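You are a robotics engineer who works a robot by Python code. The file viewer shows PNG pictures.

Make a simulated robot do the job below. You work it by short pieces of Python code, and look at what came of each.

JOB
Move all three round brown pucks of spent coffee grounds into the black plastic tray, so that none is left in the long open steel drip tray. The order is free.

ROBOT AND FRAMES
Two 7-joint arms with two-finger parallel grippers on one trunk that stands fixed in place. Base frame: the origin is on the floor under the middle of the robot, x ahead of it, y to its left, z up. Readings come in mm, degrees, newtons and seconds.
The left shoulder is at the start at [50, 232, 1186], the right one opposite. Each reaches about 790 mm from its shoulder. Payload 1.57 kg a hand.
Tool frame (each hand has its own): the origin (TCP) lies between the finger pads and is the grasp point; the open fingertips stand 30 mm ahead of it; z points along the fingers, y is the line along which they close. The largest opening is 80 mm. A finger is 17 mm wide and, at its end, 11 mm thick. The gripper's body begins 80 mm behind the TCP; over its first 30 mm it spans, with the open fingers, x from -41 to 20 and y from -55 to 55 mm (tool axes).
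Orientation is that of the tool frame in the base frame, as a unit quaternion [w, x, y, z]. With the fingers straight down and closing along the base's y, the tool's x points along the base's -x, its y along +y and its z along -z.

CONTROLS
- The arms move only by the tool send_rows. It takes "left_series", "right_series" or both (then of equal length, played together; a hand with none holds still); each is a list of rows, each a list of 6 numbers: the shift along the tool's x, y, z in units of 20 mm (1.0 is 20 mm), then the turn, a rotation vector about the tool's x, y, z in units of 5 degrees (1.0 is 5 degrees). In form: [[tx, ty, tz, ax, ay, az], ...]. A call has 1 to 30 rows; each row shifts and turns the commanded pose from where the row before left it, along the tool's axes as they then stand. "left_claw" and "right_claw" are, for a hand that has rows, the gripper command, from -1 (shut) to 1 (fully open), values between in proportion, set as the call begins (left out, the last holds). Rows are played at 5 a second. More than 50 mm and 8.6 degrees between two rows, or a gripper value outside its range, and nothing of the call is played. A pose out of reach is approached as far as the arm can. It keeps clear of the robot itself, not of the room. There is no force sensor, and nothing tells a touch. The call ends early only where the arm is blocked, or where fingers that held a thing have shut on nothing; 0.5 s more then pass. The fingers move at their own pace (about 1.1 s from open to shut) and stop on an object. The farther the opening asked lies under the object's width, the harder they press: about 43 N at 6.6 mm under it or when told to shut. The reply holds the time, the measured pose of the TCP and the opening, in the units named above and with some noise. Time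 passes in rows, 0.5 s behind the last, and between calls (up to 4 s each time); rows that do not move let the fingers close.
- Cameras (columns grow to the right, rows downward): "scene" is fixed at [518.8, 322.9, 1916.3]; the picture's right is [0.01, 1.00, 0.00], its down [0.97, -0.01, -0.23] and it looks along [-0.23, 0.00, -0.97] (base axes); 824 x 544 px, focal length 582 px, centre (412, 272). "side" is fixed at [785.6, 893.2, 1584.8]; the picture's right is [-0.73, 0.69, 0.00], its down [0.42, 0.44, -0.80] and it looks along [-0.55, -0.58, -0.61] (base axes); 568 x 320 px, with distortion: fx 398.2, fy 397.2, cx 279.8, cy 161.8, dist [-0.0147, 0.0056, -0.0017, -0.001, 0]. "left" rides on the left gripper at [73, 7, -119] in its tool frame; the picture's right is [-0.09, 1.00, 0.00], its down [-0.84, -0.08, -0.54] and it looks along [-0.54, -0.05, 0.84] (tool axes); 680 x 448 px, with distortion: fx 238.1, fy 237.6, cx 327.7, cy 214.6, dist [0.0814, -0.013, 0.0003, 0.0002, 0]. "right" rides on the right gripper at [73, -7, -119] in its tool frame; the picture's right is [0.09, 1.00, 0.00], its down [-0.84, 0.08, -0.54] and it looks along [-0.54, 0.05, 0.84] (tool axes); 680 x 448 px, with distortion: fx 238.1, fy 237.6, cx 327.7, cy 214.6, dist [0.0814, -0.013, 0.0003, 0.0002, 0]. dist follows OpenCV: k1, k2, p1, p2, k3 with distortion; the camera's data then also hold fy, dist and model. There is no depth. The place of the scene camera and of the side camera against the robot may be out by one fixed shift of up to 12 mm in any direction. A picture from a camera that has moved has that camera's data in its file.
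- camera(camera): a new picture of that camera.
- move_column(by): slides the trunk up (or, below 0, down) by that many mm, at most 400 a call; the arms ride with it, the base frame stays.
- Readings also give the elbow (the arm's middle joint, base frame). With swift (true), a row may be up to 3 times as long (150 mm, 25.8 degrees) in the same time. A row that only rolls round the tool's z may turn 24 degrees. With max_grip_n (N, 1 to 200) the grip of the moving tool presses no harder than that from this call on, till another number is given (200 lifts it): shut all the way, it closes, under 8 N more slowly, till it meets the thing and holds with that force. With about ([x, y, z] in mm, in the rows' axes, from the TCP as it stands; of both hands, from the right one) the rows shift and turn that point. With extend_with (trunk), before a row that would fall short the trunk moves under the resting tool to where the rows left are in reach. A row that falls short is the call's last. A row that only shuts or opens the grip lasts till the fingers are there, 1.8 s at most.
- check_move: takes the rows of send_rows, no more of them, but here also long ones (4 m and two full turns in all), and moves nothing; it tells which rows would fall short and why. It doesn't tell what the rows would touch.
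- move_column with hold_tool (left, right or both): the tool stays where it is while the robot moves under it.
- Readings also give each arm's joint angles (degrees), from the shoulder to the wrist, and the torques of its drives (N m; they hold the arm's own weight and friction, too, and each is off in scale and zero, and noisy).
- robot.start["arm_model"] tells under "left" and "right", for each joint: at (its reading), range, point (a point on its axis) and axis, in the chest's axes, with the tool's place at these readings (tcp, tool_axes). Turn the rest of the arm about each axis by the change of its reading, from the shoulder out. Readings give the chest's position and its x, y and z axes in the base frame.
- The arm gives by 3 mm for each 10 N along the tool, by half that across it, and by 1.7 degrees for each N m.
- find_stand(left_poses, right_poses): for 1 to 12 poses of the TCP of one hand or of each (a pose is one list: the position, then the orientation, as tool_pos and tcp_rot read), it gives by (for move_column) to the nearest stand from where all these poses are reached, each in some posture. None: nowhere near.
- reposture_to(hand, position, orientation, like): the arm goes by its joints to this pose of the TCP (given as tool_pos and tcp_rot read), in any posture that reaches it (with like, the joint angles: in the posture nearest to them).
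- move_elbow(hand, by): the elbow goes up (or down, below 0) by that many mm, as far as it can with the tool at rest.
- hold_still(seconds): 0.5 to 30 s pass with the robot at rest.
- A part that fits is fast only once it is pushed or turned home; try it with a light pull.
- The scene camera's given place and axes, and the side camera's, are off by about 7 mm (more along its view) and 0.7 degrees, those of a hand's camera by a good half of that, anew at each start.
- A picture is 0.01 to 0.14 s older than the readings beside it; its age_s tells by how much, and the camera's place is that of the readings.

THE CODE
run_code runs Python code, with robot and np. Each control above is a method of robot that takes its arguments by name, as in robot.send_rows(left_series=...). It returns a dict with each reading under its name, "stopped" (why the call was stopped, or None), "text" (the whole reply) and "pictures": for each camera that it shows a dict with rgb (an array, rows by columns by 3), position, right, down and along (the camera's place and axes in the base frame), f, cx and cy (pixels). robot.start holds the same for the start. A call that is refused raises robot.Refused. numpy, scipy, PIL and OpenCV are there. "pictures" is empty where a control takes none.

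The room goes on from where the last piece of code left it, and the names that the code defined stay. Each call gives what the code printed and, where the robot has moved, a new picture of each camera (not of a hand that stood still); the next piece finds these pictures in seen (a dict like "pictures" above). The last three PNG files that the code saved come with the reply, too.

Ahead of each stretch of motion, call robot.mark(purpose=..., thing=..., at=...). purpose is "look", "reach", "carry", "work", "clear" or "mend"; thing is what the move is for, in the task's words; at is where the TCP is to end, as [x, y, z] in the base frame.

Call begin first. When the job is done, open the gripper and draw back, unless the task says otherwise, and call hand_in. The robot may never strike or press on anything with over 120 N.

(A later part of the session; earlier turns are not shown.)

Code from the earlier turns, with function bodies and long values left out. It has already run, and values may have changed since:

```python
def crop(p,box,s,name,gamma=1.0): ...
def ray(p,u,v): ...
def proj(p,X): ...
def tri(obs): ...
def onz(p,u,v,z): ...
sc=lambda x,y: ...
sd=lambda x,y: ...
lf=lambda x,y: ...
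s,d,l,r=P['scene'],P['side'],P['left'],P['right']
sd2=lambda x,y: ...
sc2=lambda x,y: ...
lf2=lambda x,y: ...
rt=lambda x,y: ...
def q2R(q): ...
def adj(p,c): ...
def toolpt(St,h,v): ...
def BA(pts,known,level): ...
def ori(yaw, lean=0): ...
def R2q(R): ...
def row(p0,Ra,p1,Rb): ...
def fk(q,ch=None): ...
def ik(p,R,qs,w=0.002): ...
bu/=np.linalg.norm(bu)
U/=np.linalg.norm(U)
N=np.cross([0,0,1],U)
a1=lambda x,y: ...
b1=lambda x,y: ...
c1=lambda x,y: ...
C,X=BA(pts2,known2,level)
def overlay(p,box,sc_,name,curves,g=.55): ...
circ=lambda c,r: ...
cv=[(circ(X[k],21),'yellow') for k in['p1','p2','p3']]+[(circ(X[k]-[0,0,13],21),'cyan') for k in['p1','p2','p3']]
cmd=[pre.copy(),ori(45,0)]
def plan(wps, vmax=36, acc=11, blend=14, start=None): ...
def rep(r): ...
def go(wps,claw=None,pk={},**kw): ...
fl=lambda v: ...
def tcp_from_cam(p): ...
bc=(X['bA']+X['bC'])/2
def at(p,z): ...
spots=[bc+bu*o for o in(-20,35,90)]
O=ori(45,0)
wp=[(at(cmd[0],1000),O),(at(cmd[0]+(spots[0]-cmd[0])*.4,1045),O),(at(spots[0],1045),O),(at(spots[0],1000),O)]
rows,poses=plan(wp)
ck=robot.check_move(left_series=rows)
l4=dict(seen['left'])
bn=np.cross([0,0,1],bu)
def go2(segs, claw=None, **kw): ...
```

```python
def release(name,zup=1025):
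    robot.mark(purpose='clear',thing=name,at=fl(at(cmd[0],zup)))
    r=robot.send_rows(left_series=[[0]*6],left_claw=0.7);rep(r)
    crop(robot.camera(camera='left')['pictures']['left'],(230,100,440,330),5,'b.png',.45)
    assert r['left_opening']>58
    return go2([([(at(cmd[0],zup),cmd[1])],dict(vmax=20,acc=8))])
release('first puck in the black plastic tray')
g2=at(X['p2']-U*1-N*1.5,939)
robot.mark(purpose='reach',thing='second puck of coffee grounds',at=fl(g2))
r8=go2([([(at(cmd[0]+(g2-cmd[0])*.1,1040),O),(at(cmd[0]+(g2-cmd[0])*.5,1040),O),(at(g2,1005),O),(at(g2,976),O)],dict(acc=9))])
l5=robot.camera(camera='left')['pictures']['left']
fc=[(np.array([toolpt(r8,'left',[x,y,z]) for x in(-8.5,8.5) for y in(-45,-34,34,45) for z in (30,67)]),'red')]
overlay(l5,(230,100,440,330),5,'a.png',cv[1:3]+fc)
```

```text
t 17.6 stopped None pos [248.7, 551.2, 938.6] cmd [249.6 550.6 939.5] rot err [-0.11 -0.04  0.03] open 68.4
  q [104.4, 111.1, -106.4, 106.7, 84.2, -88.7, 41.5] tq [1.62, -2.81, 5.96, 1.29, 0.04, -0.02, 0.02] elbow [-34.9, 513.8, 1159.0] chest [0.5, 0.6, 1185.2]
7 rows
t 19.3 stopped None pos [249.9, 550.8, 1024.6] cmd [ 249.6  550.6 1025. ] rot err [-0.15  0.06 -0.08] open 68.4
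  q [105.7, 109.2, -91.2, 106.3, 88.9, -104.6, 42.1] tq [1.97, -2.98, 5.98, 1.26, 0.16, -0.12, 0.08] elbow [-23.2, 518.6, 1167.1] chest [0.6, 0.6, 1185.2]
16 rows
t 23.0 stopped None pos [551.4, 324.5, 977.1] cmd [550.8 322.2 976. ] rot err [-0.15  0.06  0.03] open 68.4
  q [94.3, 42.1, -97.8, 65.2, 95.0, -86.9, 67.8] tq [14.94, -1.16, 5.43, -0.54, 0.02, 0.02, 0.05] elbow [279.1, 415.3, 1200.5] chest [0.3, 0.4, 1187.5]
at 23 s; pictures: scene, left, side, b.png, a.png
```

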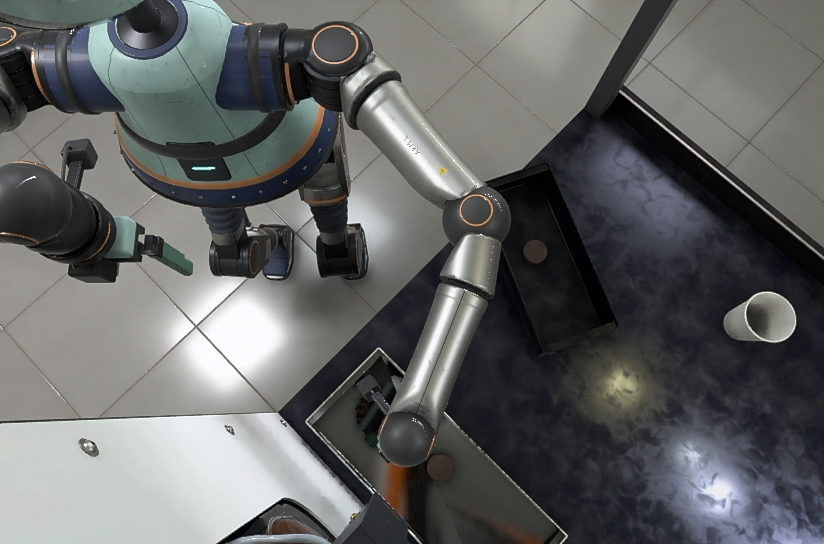

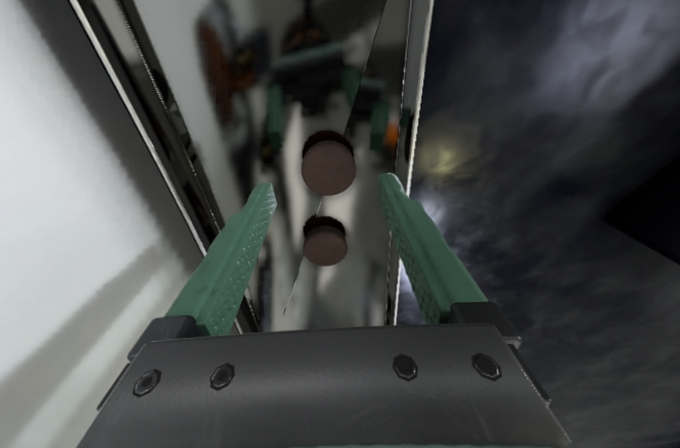

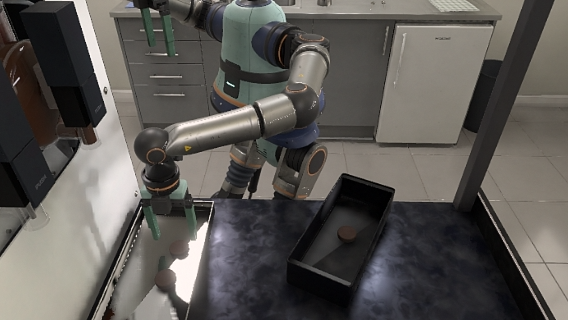

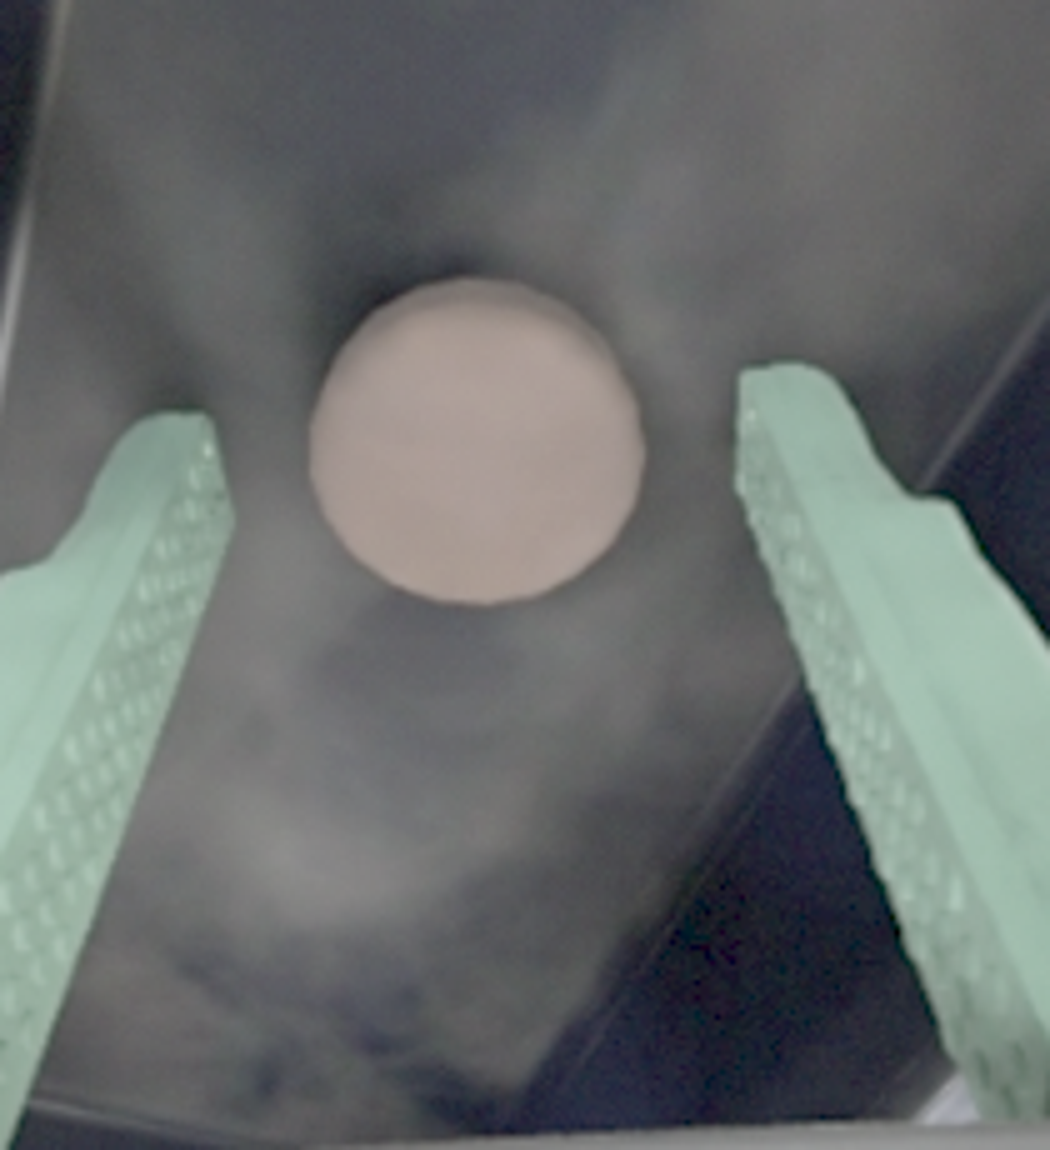

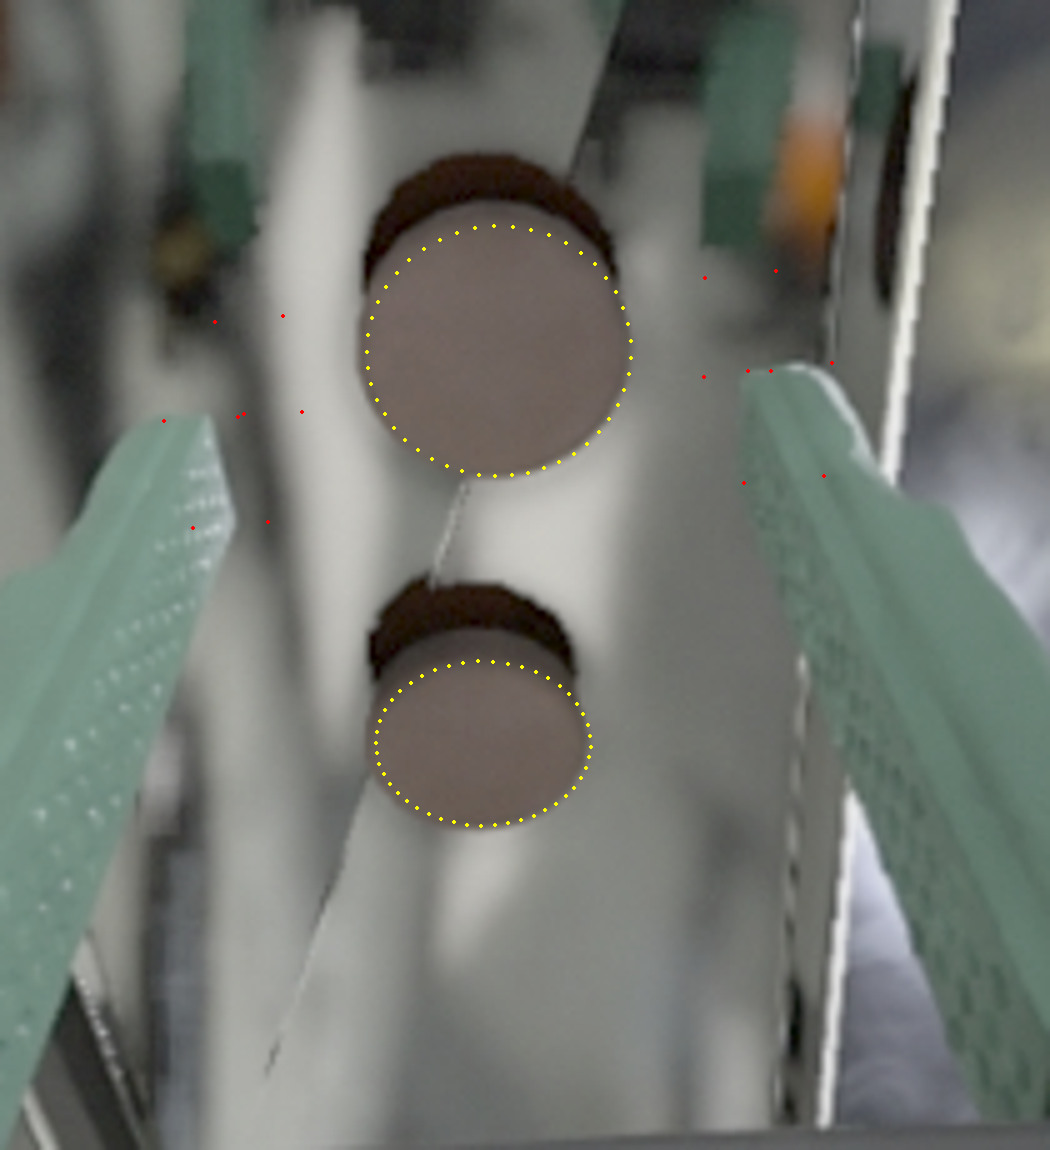

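```python
g2b=at(g2-U*1.5,938.3)
r9=go2([([(g2b,O)],dict(vmax=7,acc=4))])
assert abs(r9['left_tool_pos'][2]-939)<1.8 and r9['left_joint torques'][0]>12
r10=robot.send_rows(left_series=[[0]*6],left_claw=-1,max_grip_n=8);rep(r10)
crop(robot.camera(camera='left')['pictures']['left'],(230,100,440,330),5,'a.png',.55)
assert 40.5<r10['left_opening']<44.5
def carry(spot,name,zend):
    Rr=cmd[1];a=cmd[0].copy();dv=at(spot-a,0);dv/=np.linalg.norm(dv)
    robot.mark(purpose='carry',thing=name,at=fl(at(spot,zend)))
    return go2([([(at(a,990),Rr),(at(a+dv*80,1045),Rr),(at(spot,1045),Rr),(at(spot,zend),Rr)],dict(vmax=34,acc=4.6))])
r11=carry(spots[1],'second puck into the black plastic tray',940.2)
crop(robot.camera(camera='left')['pictures']['left'],(230,100,440,330),5,'b.png',.45)
```

```text
8 rows
t 24.8 stopped None pos [549.9, 321.3, 938.7] cmd [549.7 321.1 938.3] rot err [-0.04  0.11  0.03] open 68.4
  q [90.0, 42.0, -97.9, 65.3, 93.4, -82.9, 68.2] tq [14.95, -0.57, 5.37, -0.28, 0.05, 0.05, -0.02] elbow [281.6, 412.4, 1182.8] chest [0.4, 0.3, 1187.5]
t 27.2 stopped None pos [549.9, 321.3, 938.7] cmd [549.7 321.1 938.3] rot err [-0.04  0.11  0.03] open 42.6
  q [90.0, 42.0, -97.9, 65.3, 93.4, -82.9, 68.2] tq [15.26, -0.18, 5.38, 0.05, 0.06, 0.01, 0.02] elbow [281.6, 412.4, 1182.8] chest [0.4, 0.3, 1187.5]
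24 rows
t 32.2 stopped None pos [300.8, 568.5, 940.3] cmd [301.7 568.2 940.2] rot err [-0.04  0.11  0.03] open 42.6
  q [100.0, 99.9, -104.8, 95.0, 87.9, -85.4, 40.5] tq [3.49, -2.22, 5.88, 0.9, 0.03, 0.07, 0.02] elbow [20.7, 527.8, 1173.5] chest [0.5, -0.5, 1185.8]
at 32 s; pictures: scene, left, side, a.png, b.png
```

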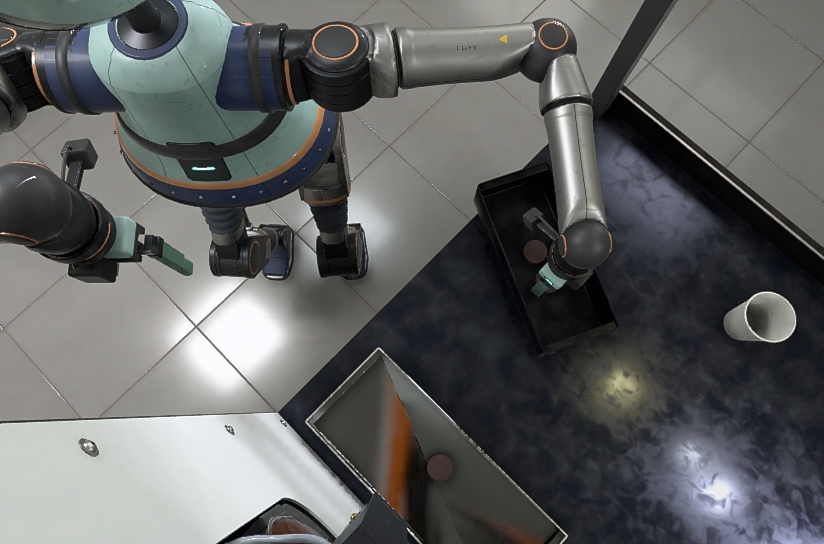

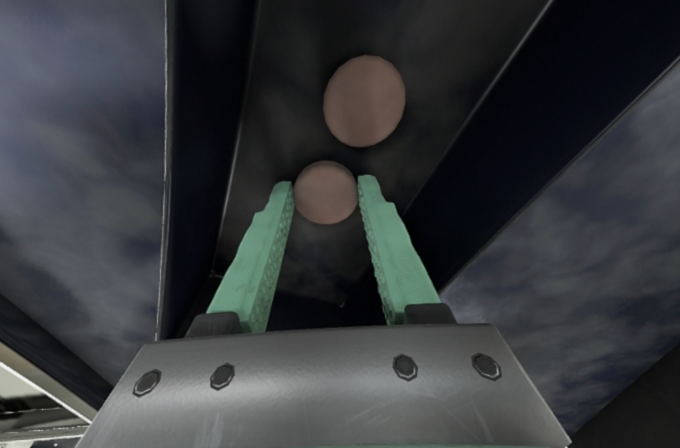

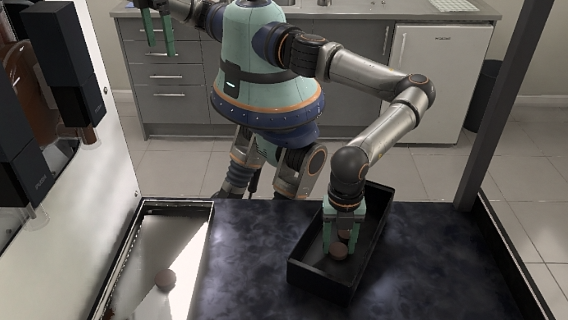

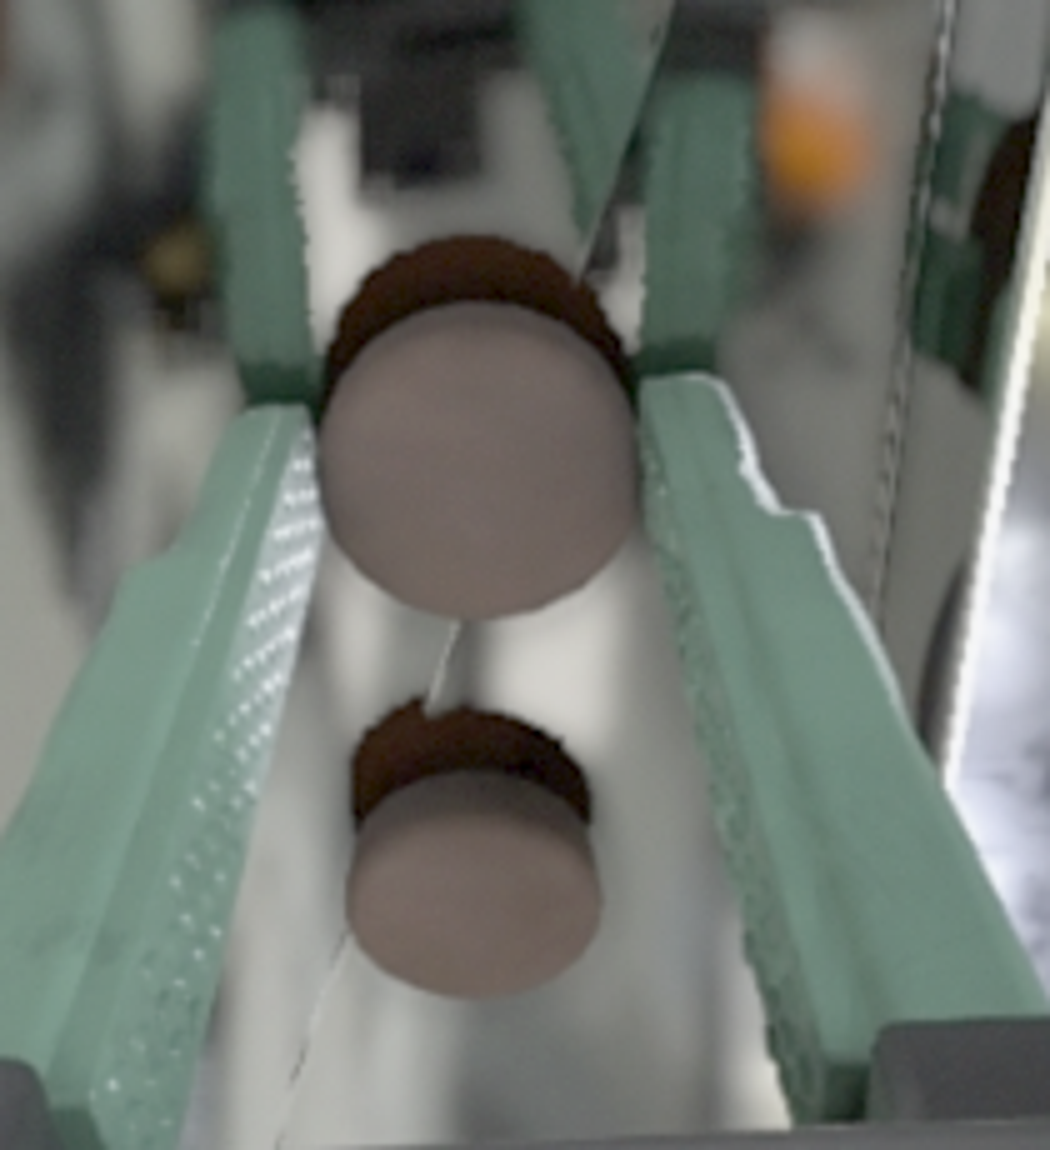

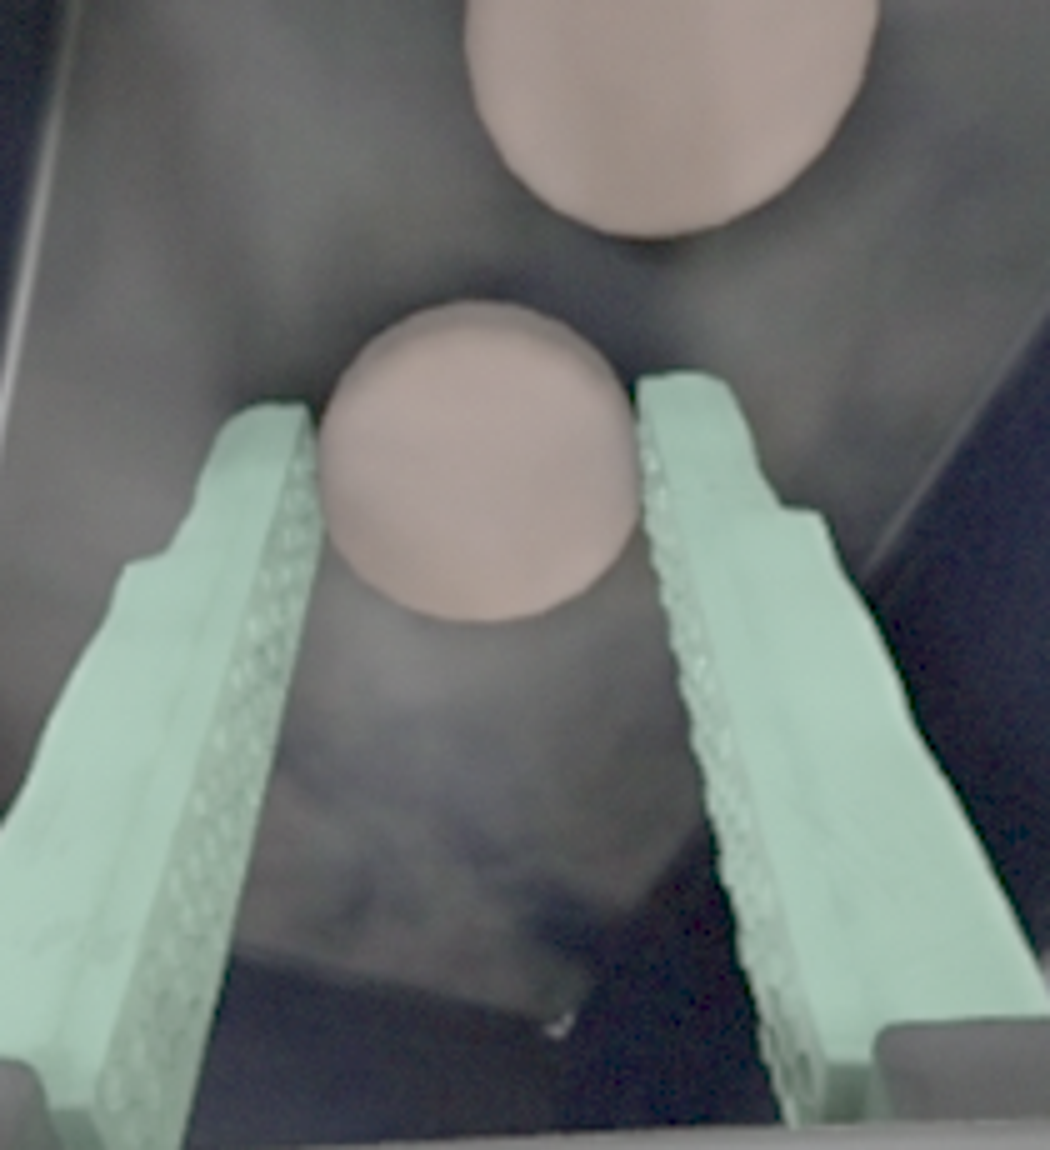

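```python
dA=adj(d,C['side'])
for nm,(u_,v_) in {'nozzle front':(407/4,570/4),'tap corner':(378/4,508/4)}.items():
    o_,d_=ray(dA,u_,v_)
    for uu in(640,680):
        Y=o_+d_*(uu-o_@U)/(d_@U);print(nm,uu,(Y@N).round(),Y[2].round())
O3=ori(45,7)
g3=at(X['p3']-U*5.7-N*1,939)
print('wrist n',(g3-O3.apply([0,0,210]))@N)
release('second puck in the black plastic tray')
robot.mark(purpose='reach',thing='third puck of coffee grounds',at=fl(g3))
r12=go2([([(at(cmd[0]+(g3-cmd[0])*.1,1040),ori(45,1)),(at(cmd[0]+(g3-cmd[0])*.5,1040),ori(45,4)),(at(g3,1000),O3),(at(g3,974),O3)],dict(acc=9))])
l6=robot.camera(camera='left')['pictures']['left']
fc=[(np.array([toolpt(r12,'left',[x,y,30])-[0,0,z] for x in(-8.5,8.5) for y in(-45,-34,34,45) for z in (0,35)]),'red')]
overlay(l6,(230,100,440,330),5,'a.png',cv[2:3]+fc)
```

```text
nozzle front 640 -240.0 1209.0
nozzle front 680 -217.0 1237.0
tap corner 640 -243.0 1240.0
tap corner 680 -220.0 1266.0
wrist n -170.67992225201982
t 32.9 stopped None pos [300.8, 568.5, 940.2] cmd [301.7 568.2 940.2] rot err [-0.04  0.11  0.03] open 68.3
  q [100.0, 99.9, -104.8, 95.0, 87.9, -85.3, 40.5] tq [3.96, -2.49, 6.09, 0.76, 0.04, -0.02, 0.02] elbow [20.7, 527.8, 1173.5] chest [0.5, -0.5, 1185.8]
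7 rows
t 34.6 stopped None pos [302.1, 569.9, 1024.9] cmd [ 301.7  568.2 1025. ] rot err [-0.15  0.06  0.03] open 68.3
  q [103.7, 98.9, -92.3, 94.2, 88.7, -101.5, 40.3] tq [4.29, -3.49, 5.91, 0.53, -0.01, -0.03, -0.03] elbow [23.4, 526.1, 1180.4] chest [0.5, -0.5, 1185.8]
16 rows
t 38.3 stopped None pos [610.5, 369.4, 972.9] cmd [611.1 368.9 974. ] rot err [-0.07  0.01  0.26] open 68.3
  q [92.1, 32.8, -97.0, 41.8, 89.9, -83.4, 54.5] tq [16.35, 0.0, 3.91, 0.28, -0.13, 0.2, 0.08] elbow [309.6, 375.3, 1192.8] chest [0.5, -0.5, 1186.1]
at 38 s; pictures: scene, left, side, b.png, a.png
```

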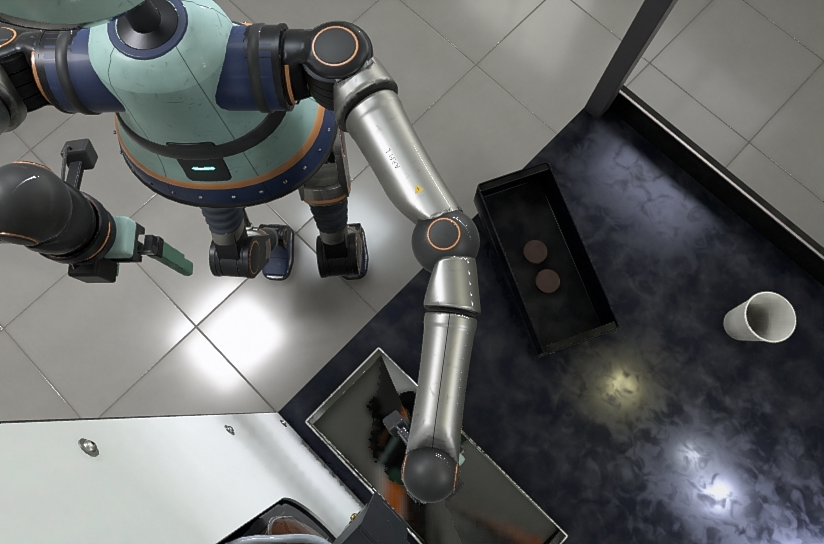

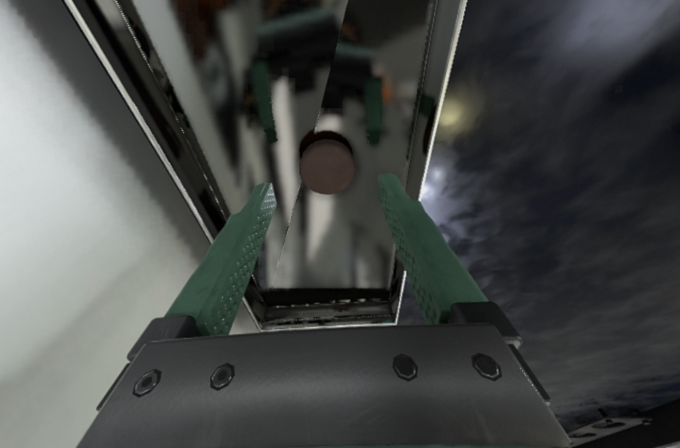

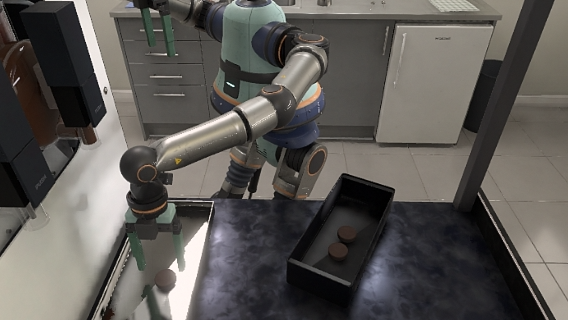

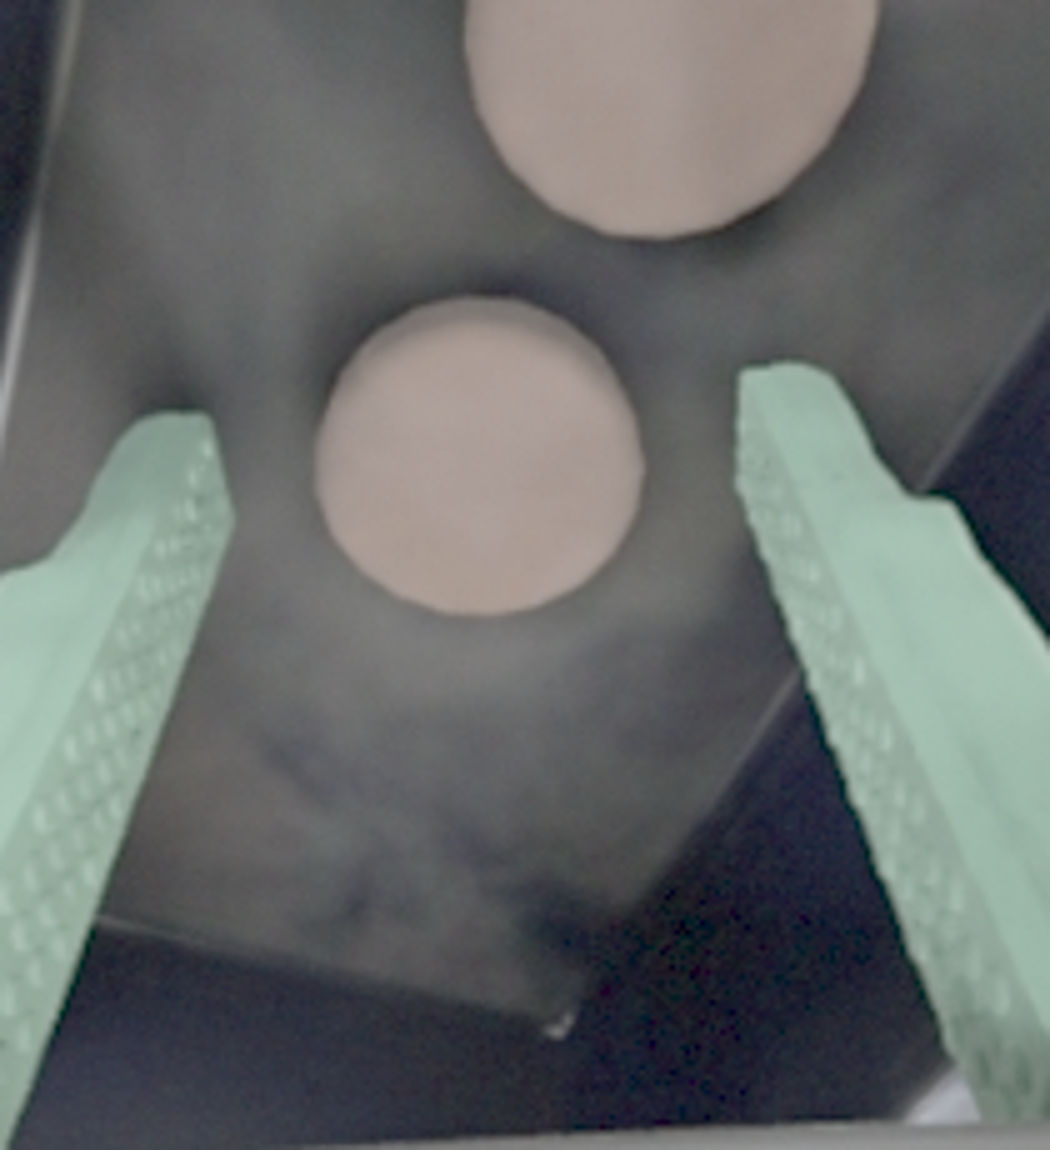

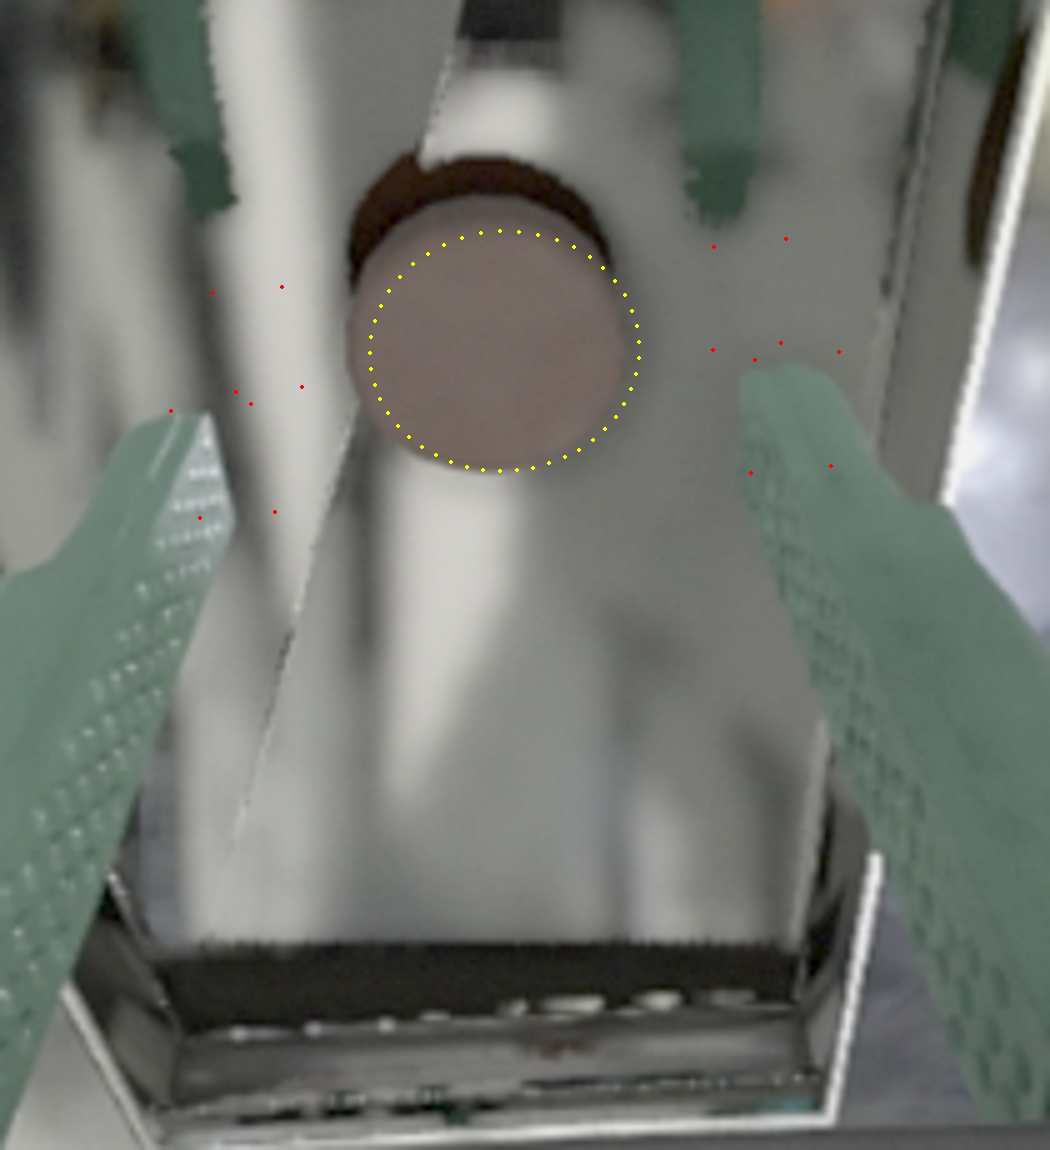

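```python
r13=go2([([(at(g3+U*.7,939.8),O3)],dict(vmax=7,acc=4))])
assert abs(r13['left_tool_pos'][2]-939.5)<2 and r13['left_joint torques'][0]>13
r14=robot.send_rows(left_series=[[0]*6],left_claw=-1,max_grip_n=8);rep(r14)
crop(robot.camera(camera='left')['pictures']['left'],(230,100,440,330),5,'a.png',.55)
assert 40.5<r14['left_opening']<44.5
r15=carry(spots[2]-U*3,'third puck into the black plastic tray',r14['left_tool_pos'][2]+.6)
crop(robot.camera(camera='left')['pictures']['left'],(230,100,440,330),5,'b.png',.45)
```

```text
7 rows
t 39.9 stopped None pos [613.5, 370.7, 938.5] cmd [611.6 369.4 939.8] rot err [-0.    0.16  0.27] open 68.3
  q [88.2, 31.8, -96.5, 39.8, 89.1, -80.0, 53.8] tq [16.7, -0.38, 3.9, -0.28, -0.06, 0.17, -0.01] elbow [312.2, 370.7, 1175.3] chest [0.5, -0.5, 1186.1]
t 42.1 stopped None pos [613.6, 370.5, 938.4] cmd [611.6 369.4 939.8] rot err [-0.07  0.01  0.26] open 42.6
  q [88.2, 31.8, -96.5, 39.8, 89.1, -80.0, 53.8] tq [16.92, 0.12, 3.75, -0.14, -0.07, 0.09, 0.02] elbow [312.2, 370.7, 1175.3] chest [0.5, -0.5, 1186.1]
23 rows
t 47.1 stopped None pos [351.8, 583.9, 939.1] cmd [351.7 583.6 939. ] rot err [-0.    0.16  0.27] open 42.6
  q [95.7, 93.2, -102.6, 89.3, 85.1, -78.0, 42.1] tq [5.61, -0.96, 6.27, 1.0, -0.09, -0.04, 0.08] elbow [55.3, 525.3, 1182.6] chest [0.5, -0.6, 1185.7]
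at 47 s; pictures: scene, left, side, a.png, b.png
```

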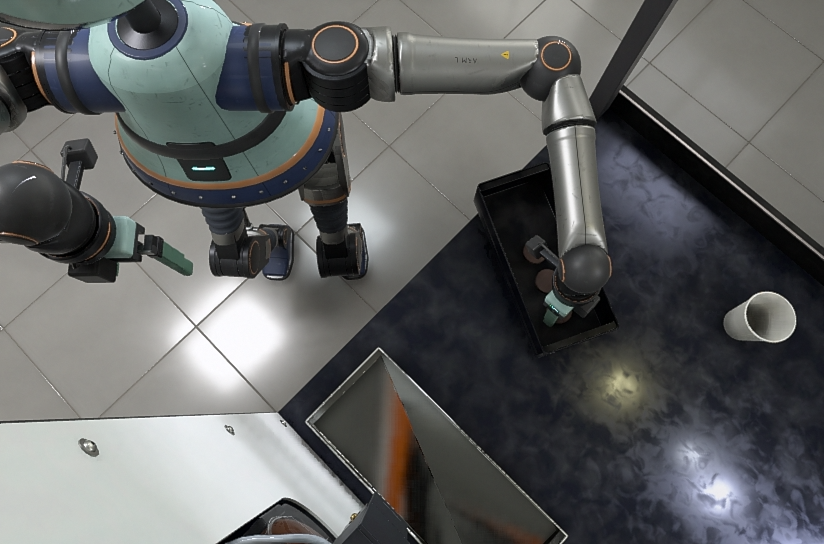

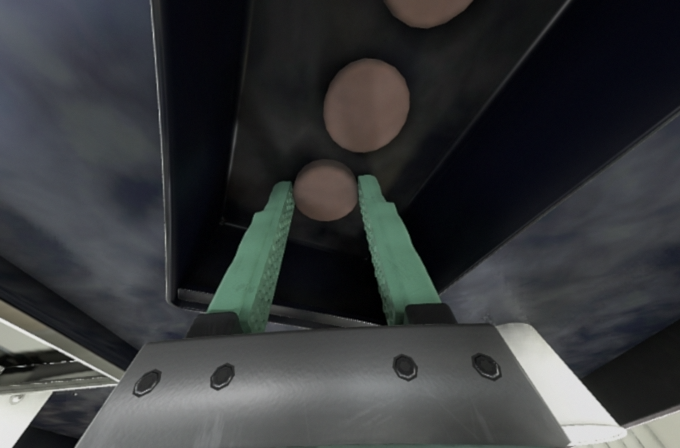

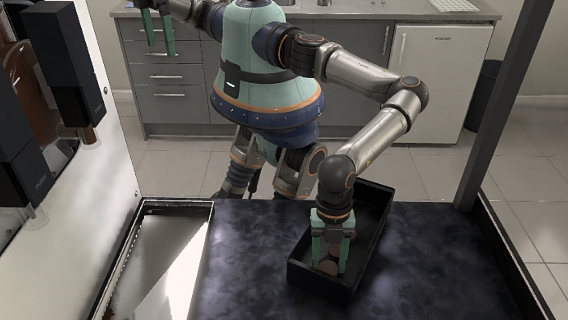

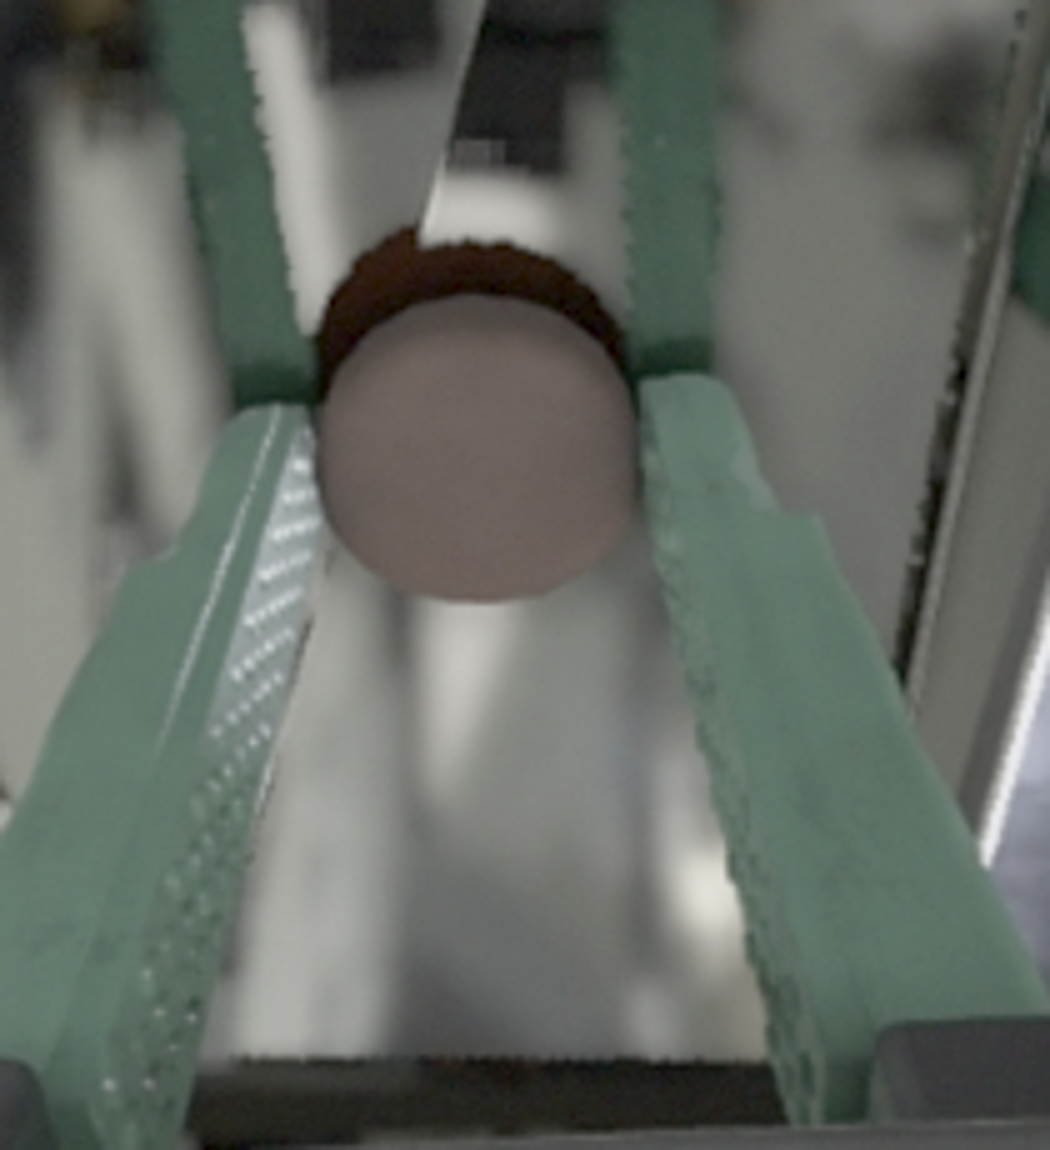

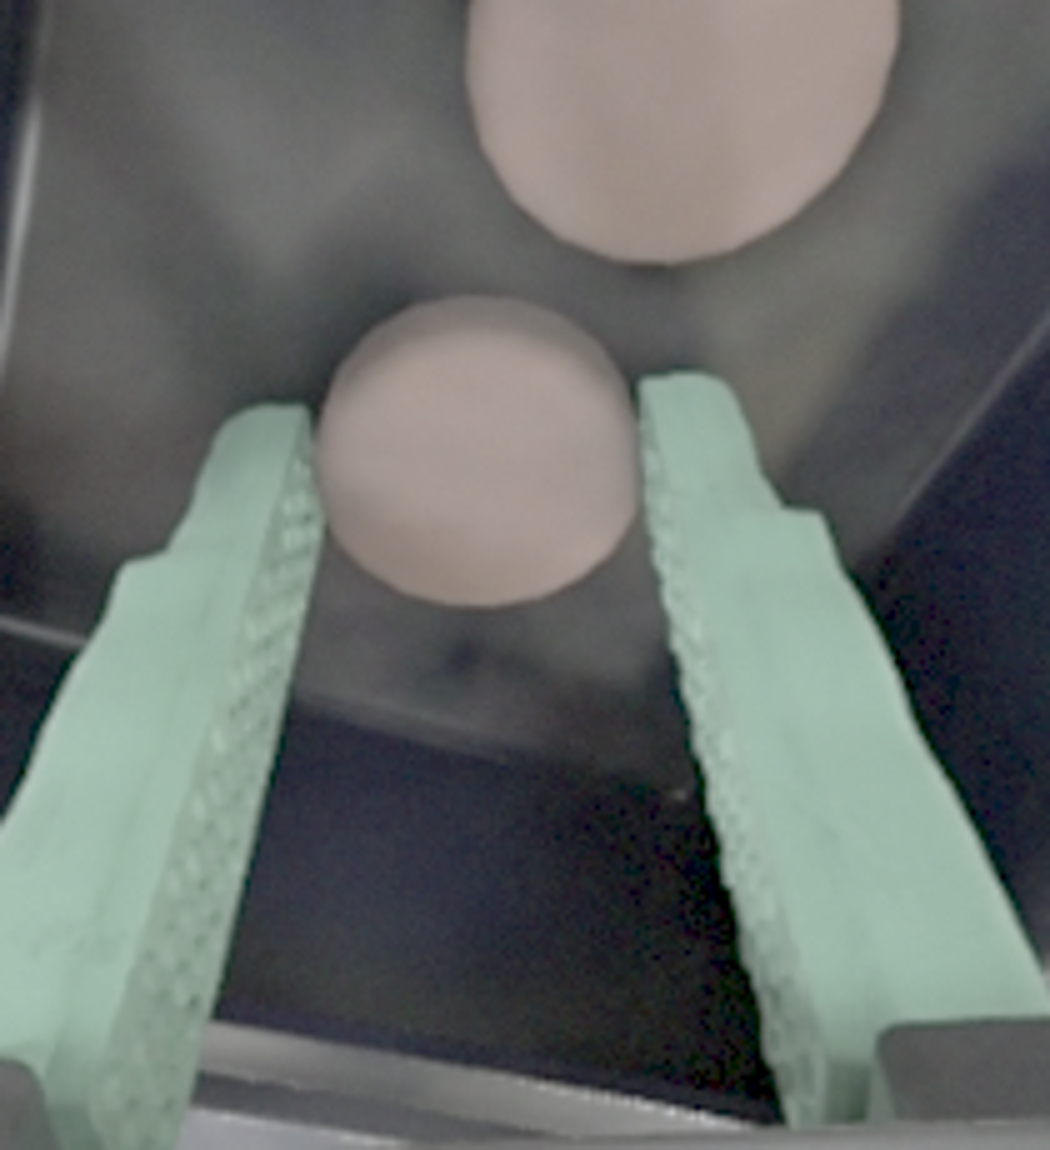

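```python
end=at(cmd[0],1115)
robot.mark(purpose='clear',thing='third puck in the black plastic tray',at=fl(end))
r=robot.send_rows(left_series=[[0]*6],left_claw=0.7);rep(r)
assert r['left_opening']>58
r16=go2([([(at(cmd[0],1020),O3),(end,ori(45,14))],dict(vmax=24,acc=7))])
crop(robot.camera(camera='side')['pictures']['side'],(70,150,420,320),3.5,'a.png',.6)
```

```text
t 47.9 stopped None pos [351.8, 583.8, 939.1] cmd [351.7 583.6 939. ] rot err [-0.    0.16  0.27] open 67.5
  q [95.7, 93.2, -102.5, 89.4, 85.1, -78.0, 42.2] tq [5.5, -1.52, 6.03, 0.41, -0.05, 0.09, 0.02] elbow [55.3, 525.3, 1182.6] chest [0.5, -0.5, 1185.7]
12 rows
t 50.6 stopped None pos [350.7, 581.3, 1116.0] cmd [ 351.7  583.6 1115. ] rot err [ 0.1  -0.13  0.01] open 67.5
  q [106.6, 91.8, -80.3, 91.9, 80.0, -106.0, 41.4] tq [5.48, -4.06, 5.67, 0.43, -0.16, 0.15, -0.01] elbow [62.2, 526.3, 1190.9] chest [0.4, -0.5, 1185.7]
at 51 s; pictures: scene, left, side, a.png
```

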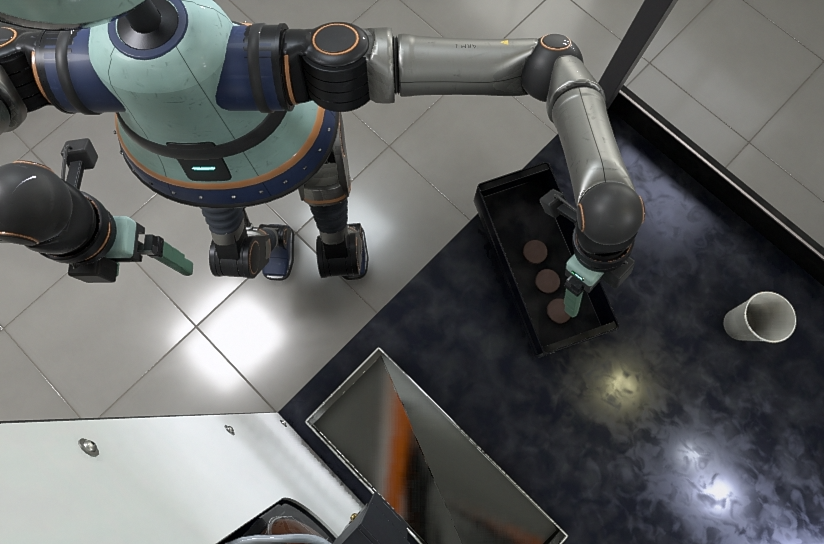

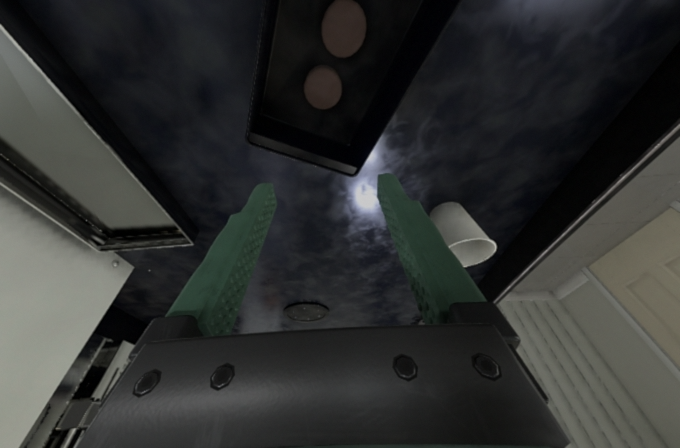

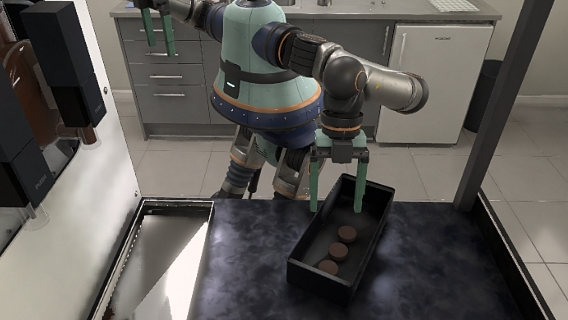

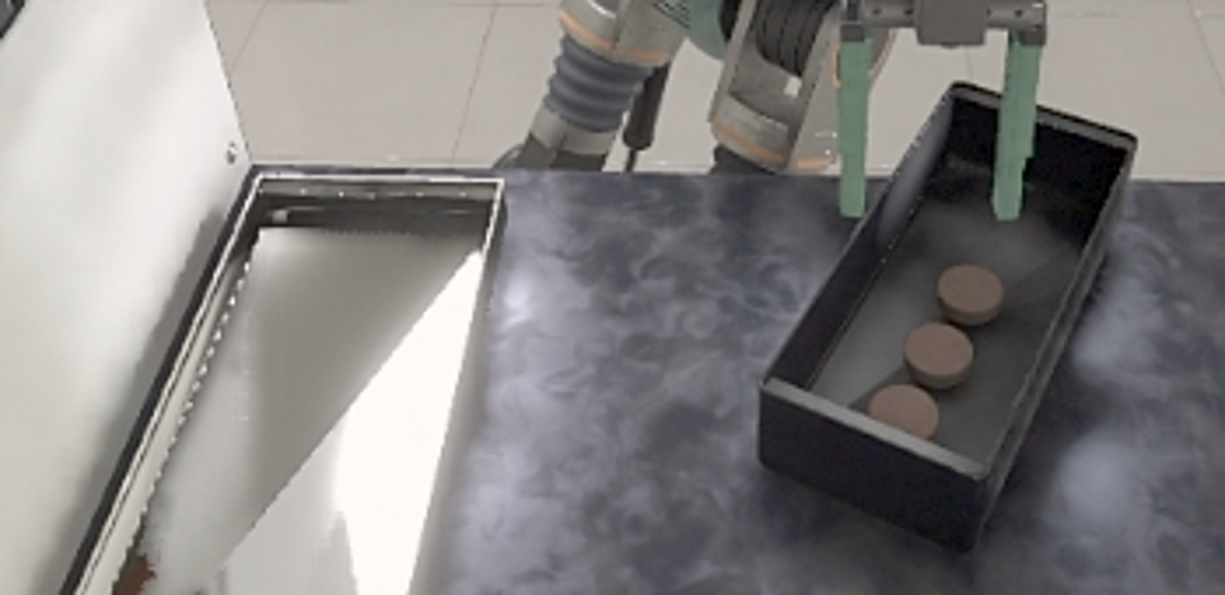

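Request:
hand_in()

```text
Handed in.
```

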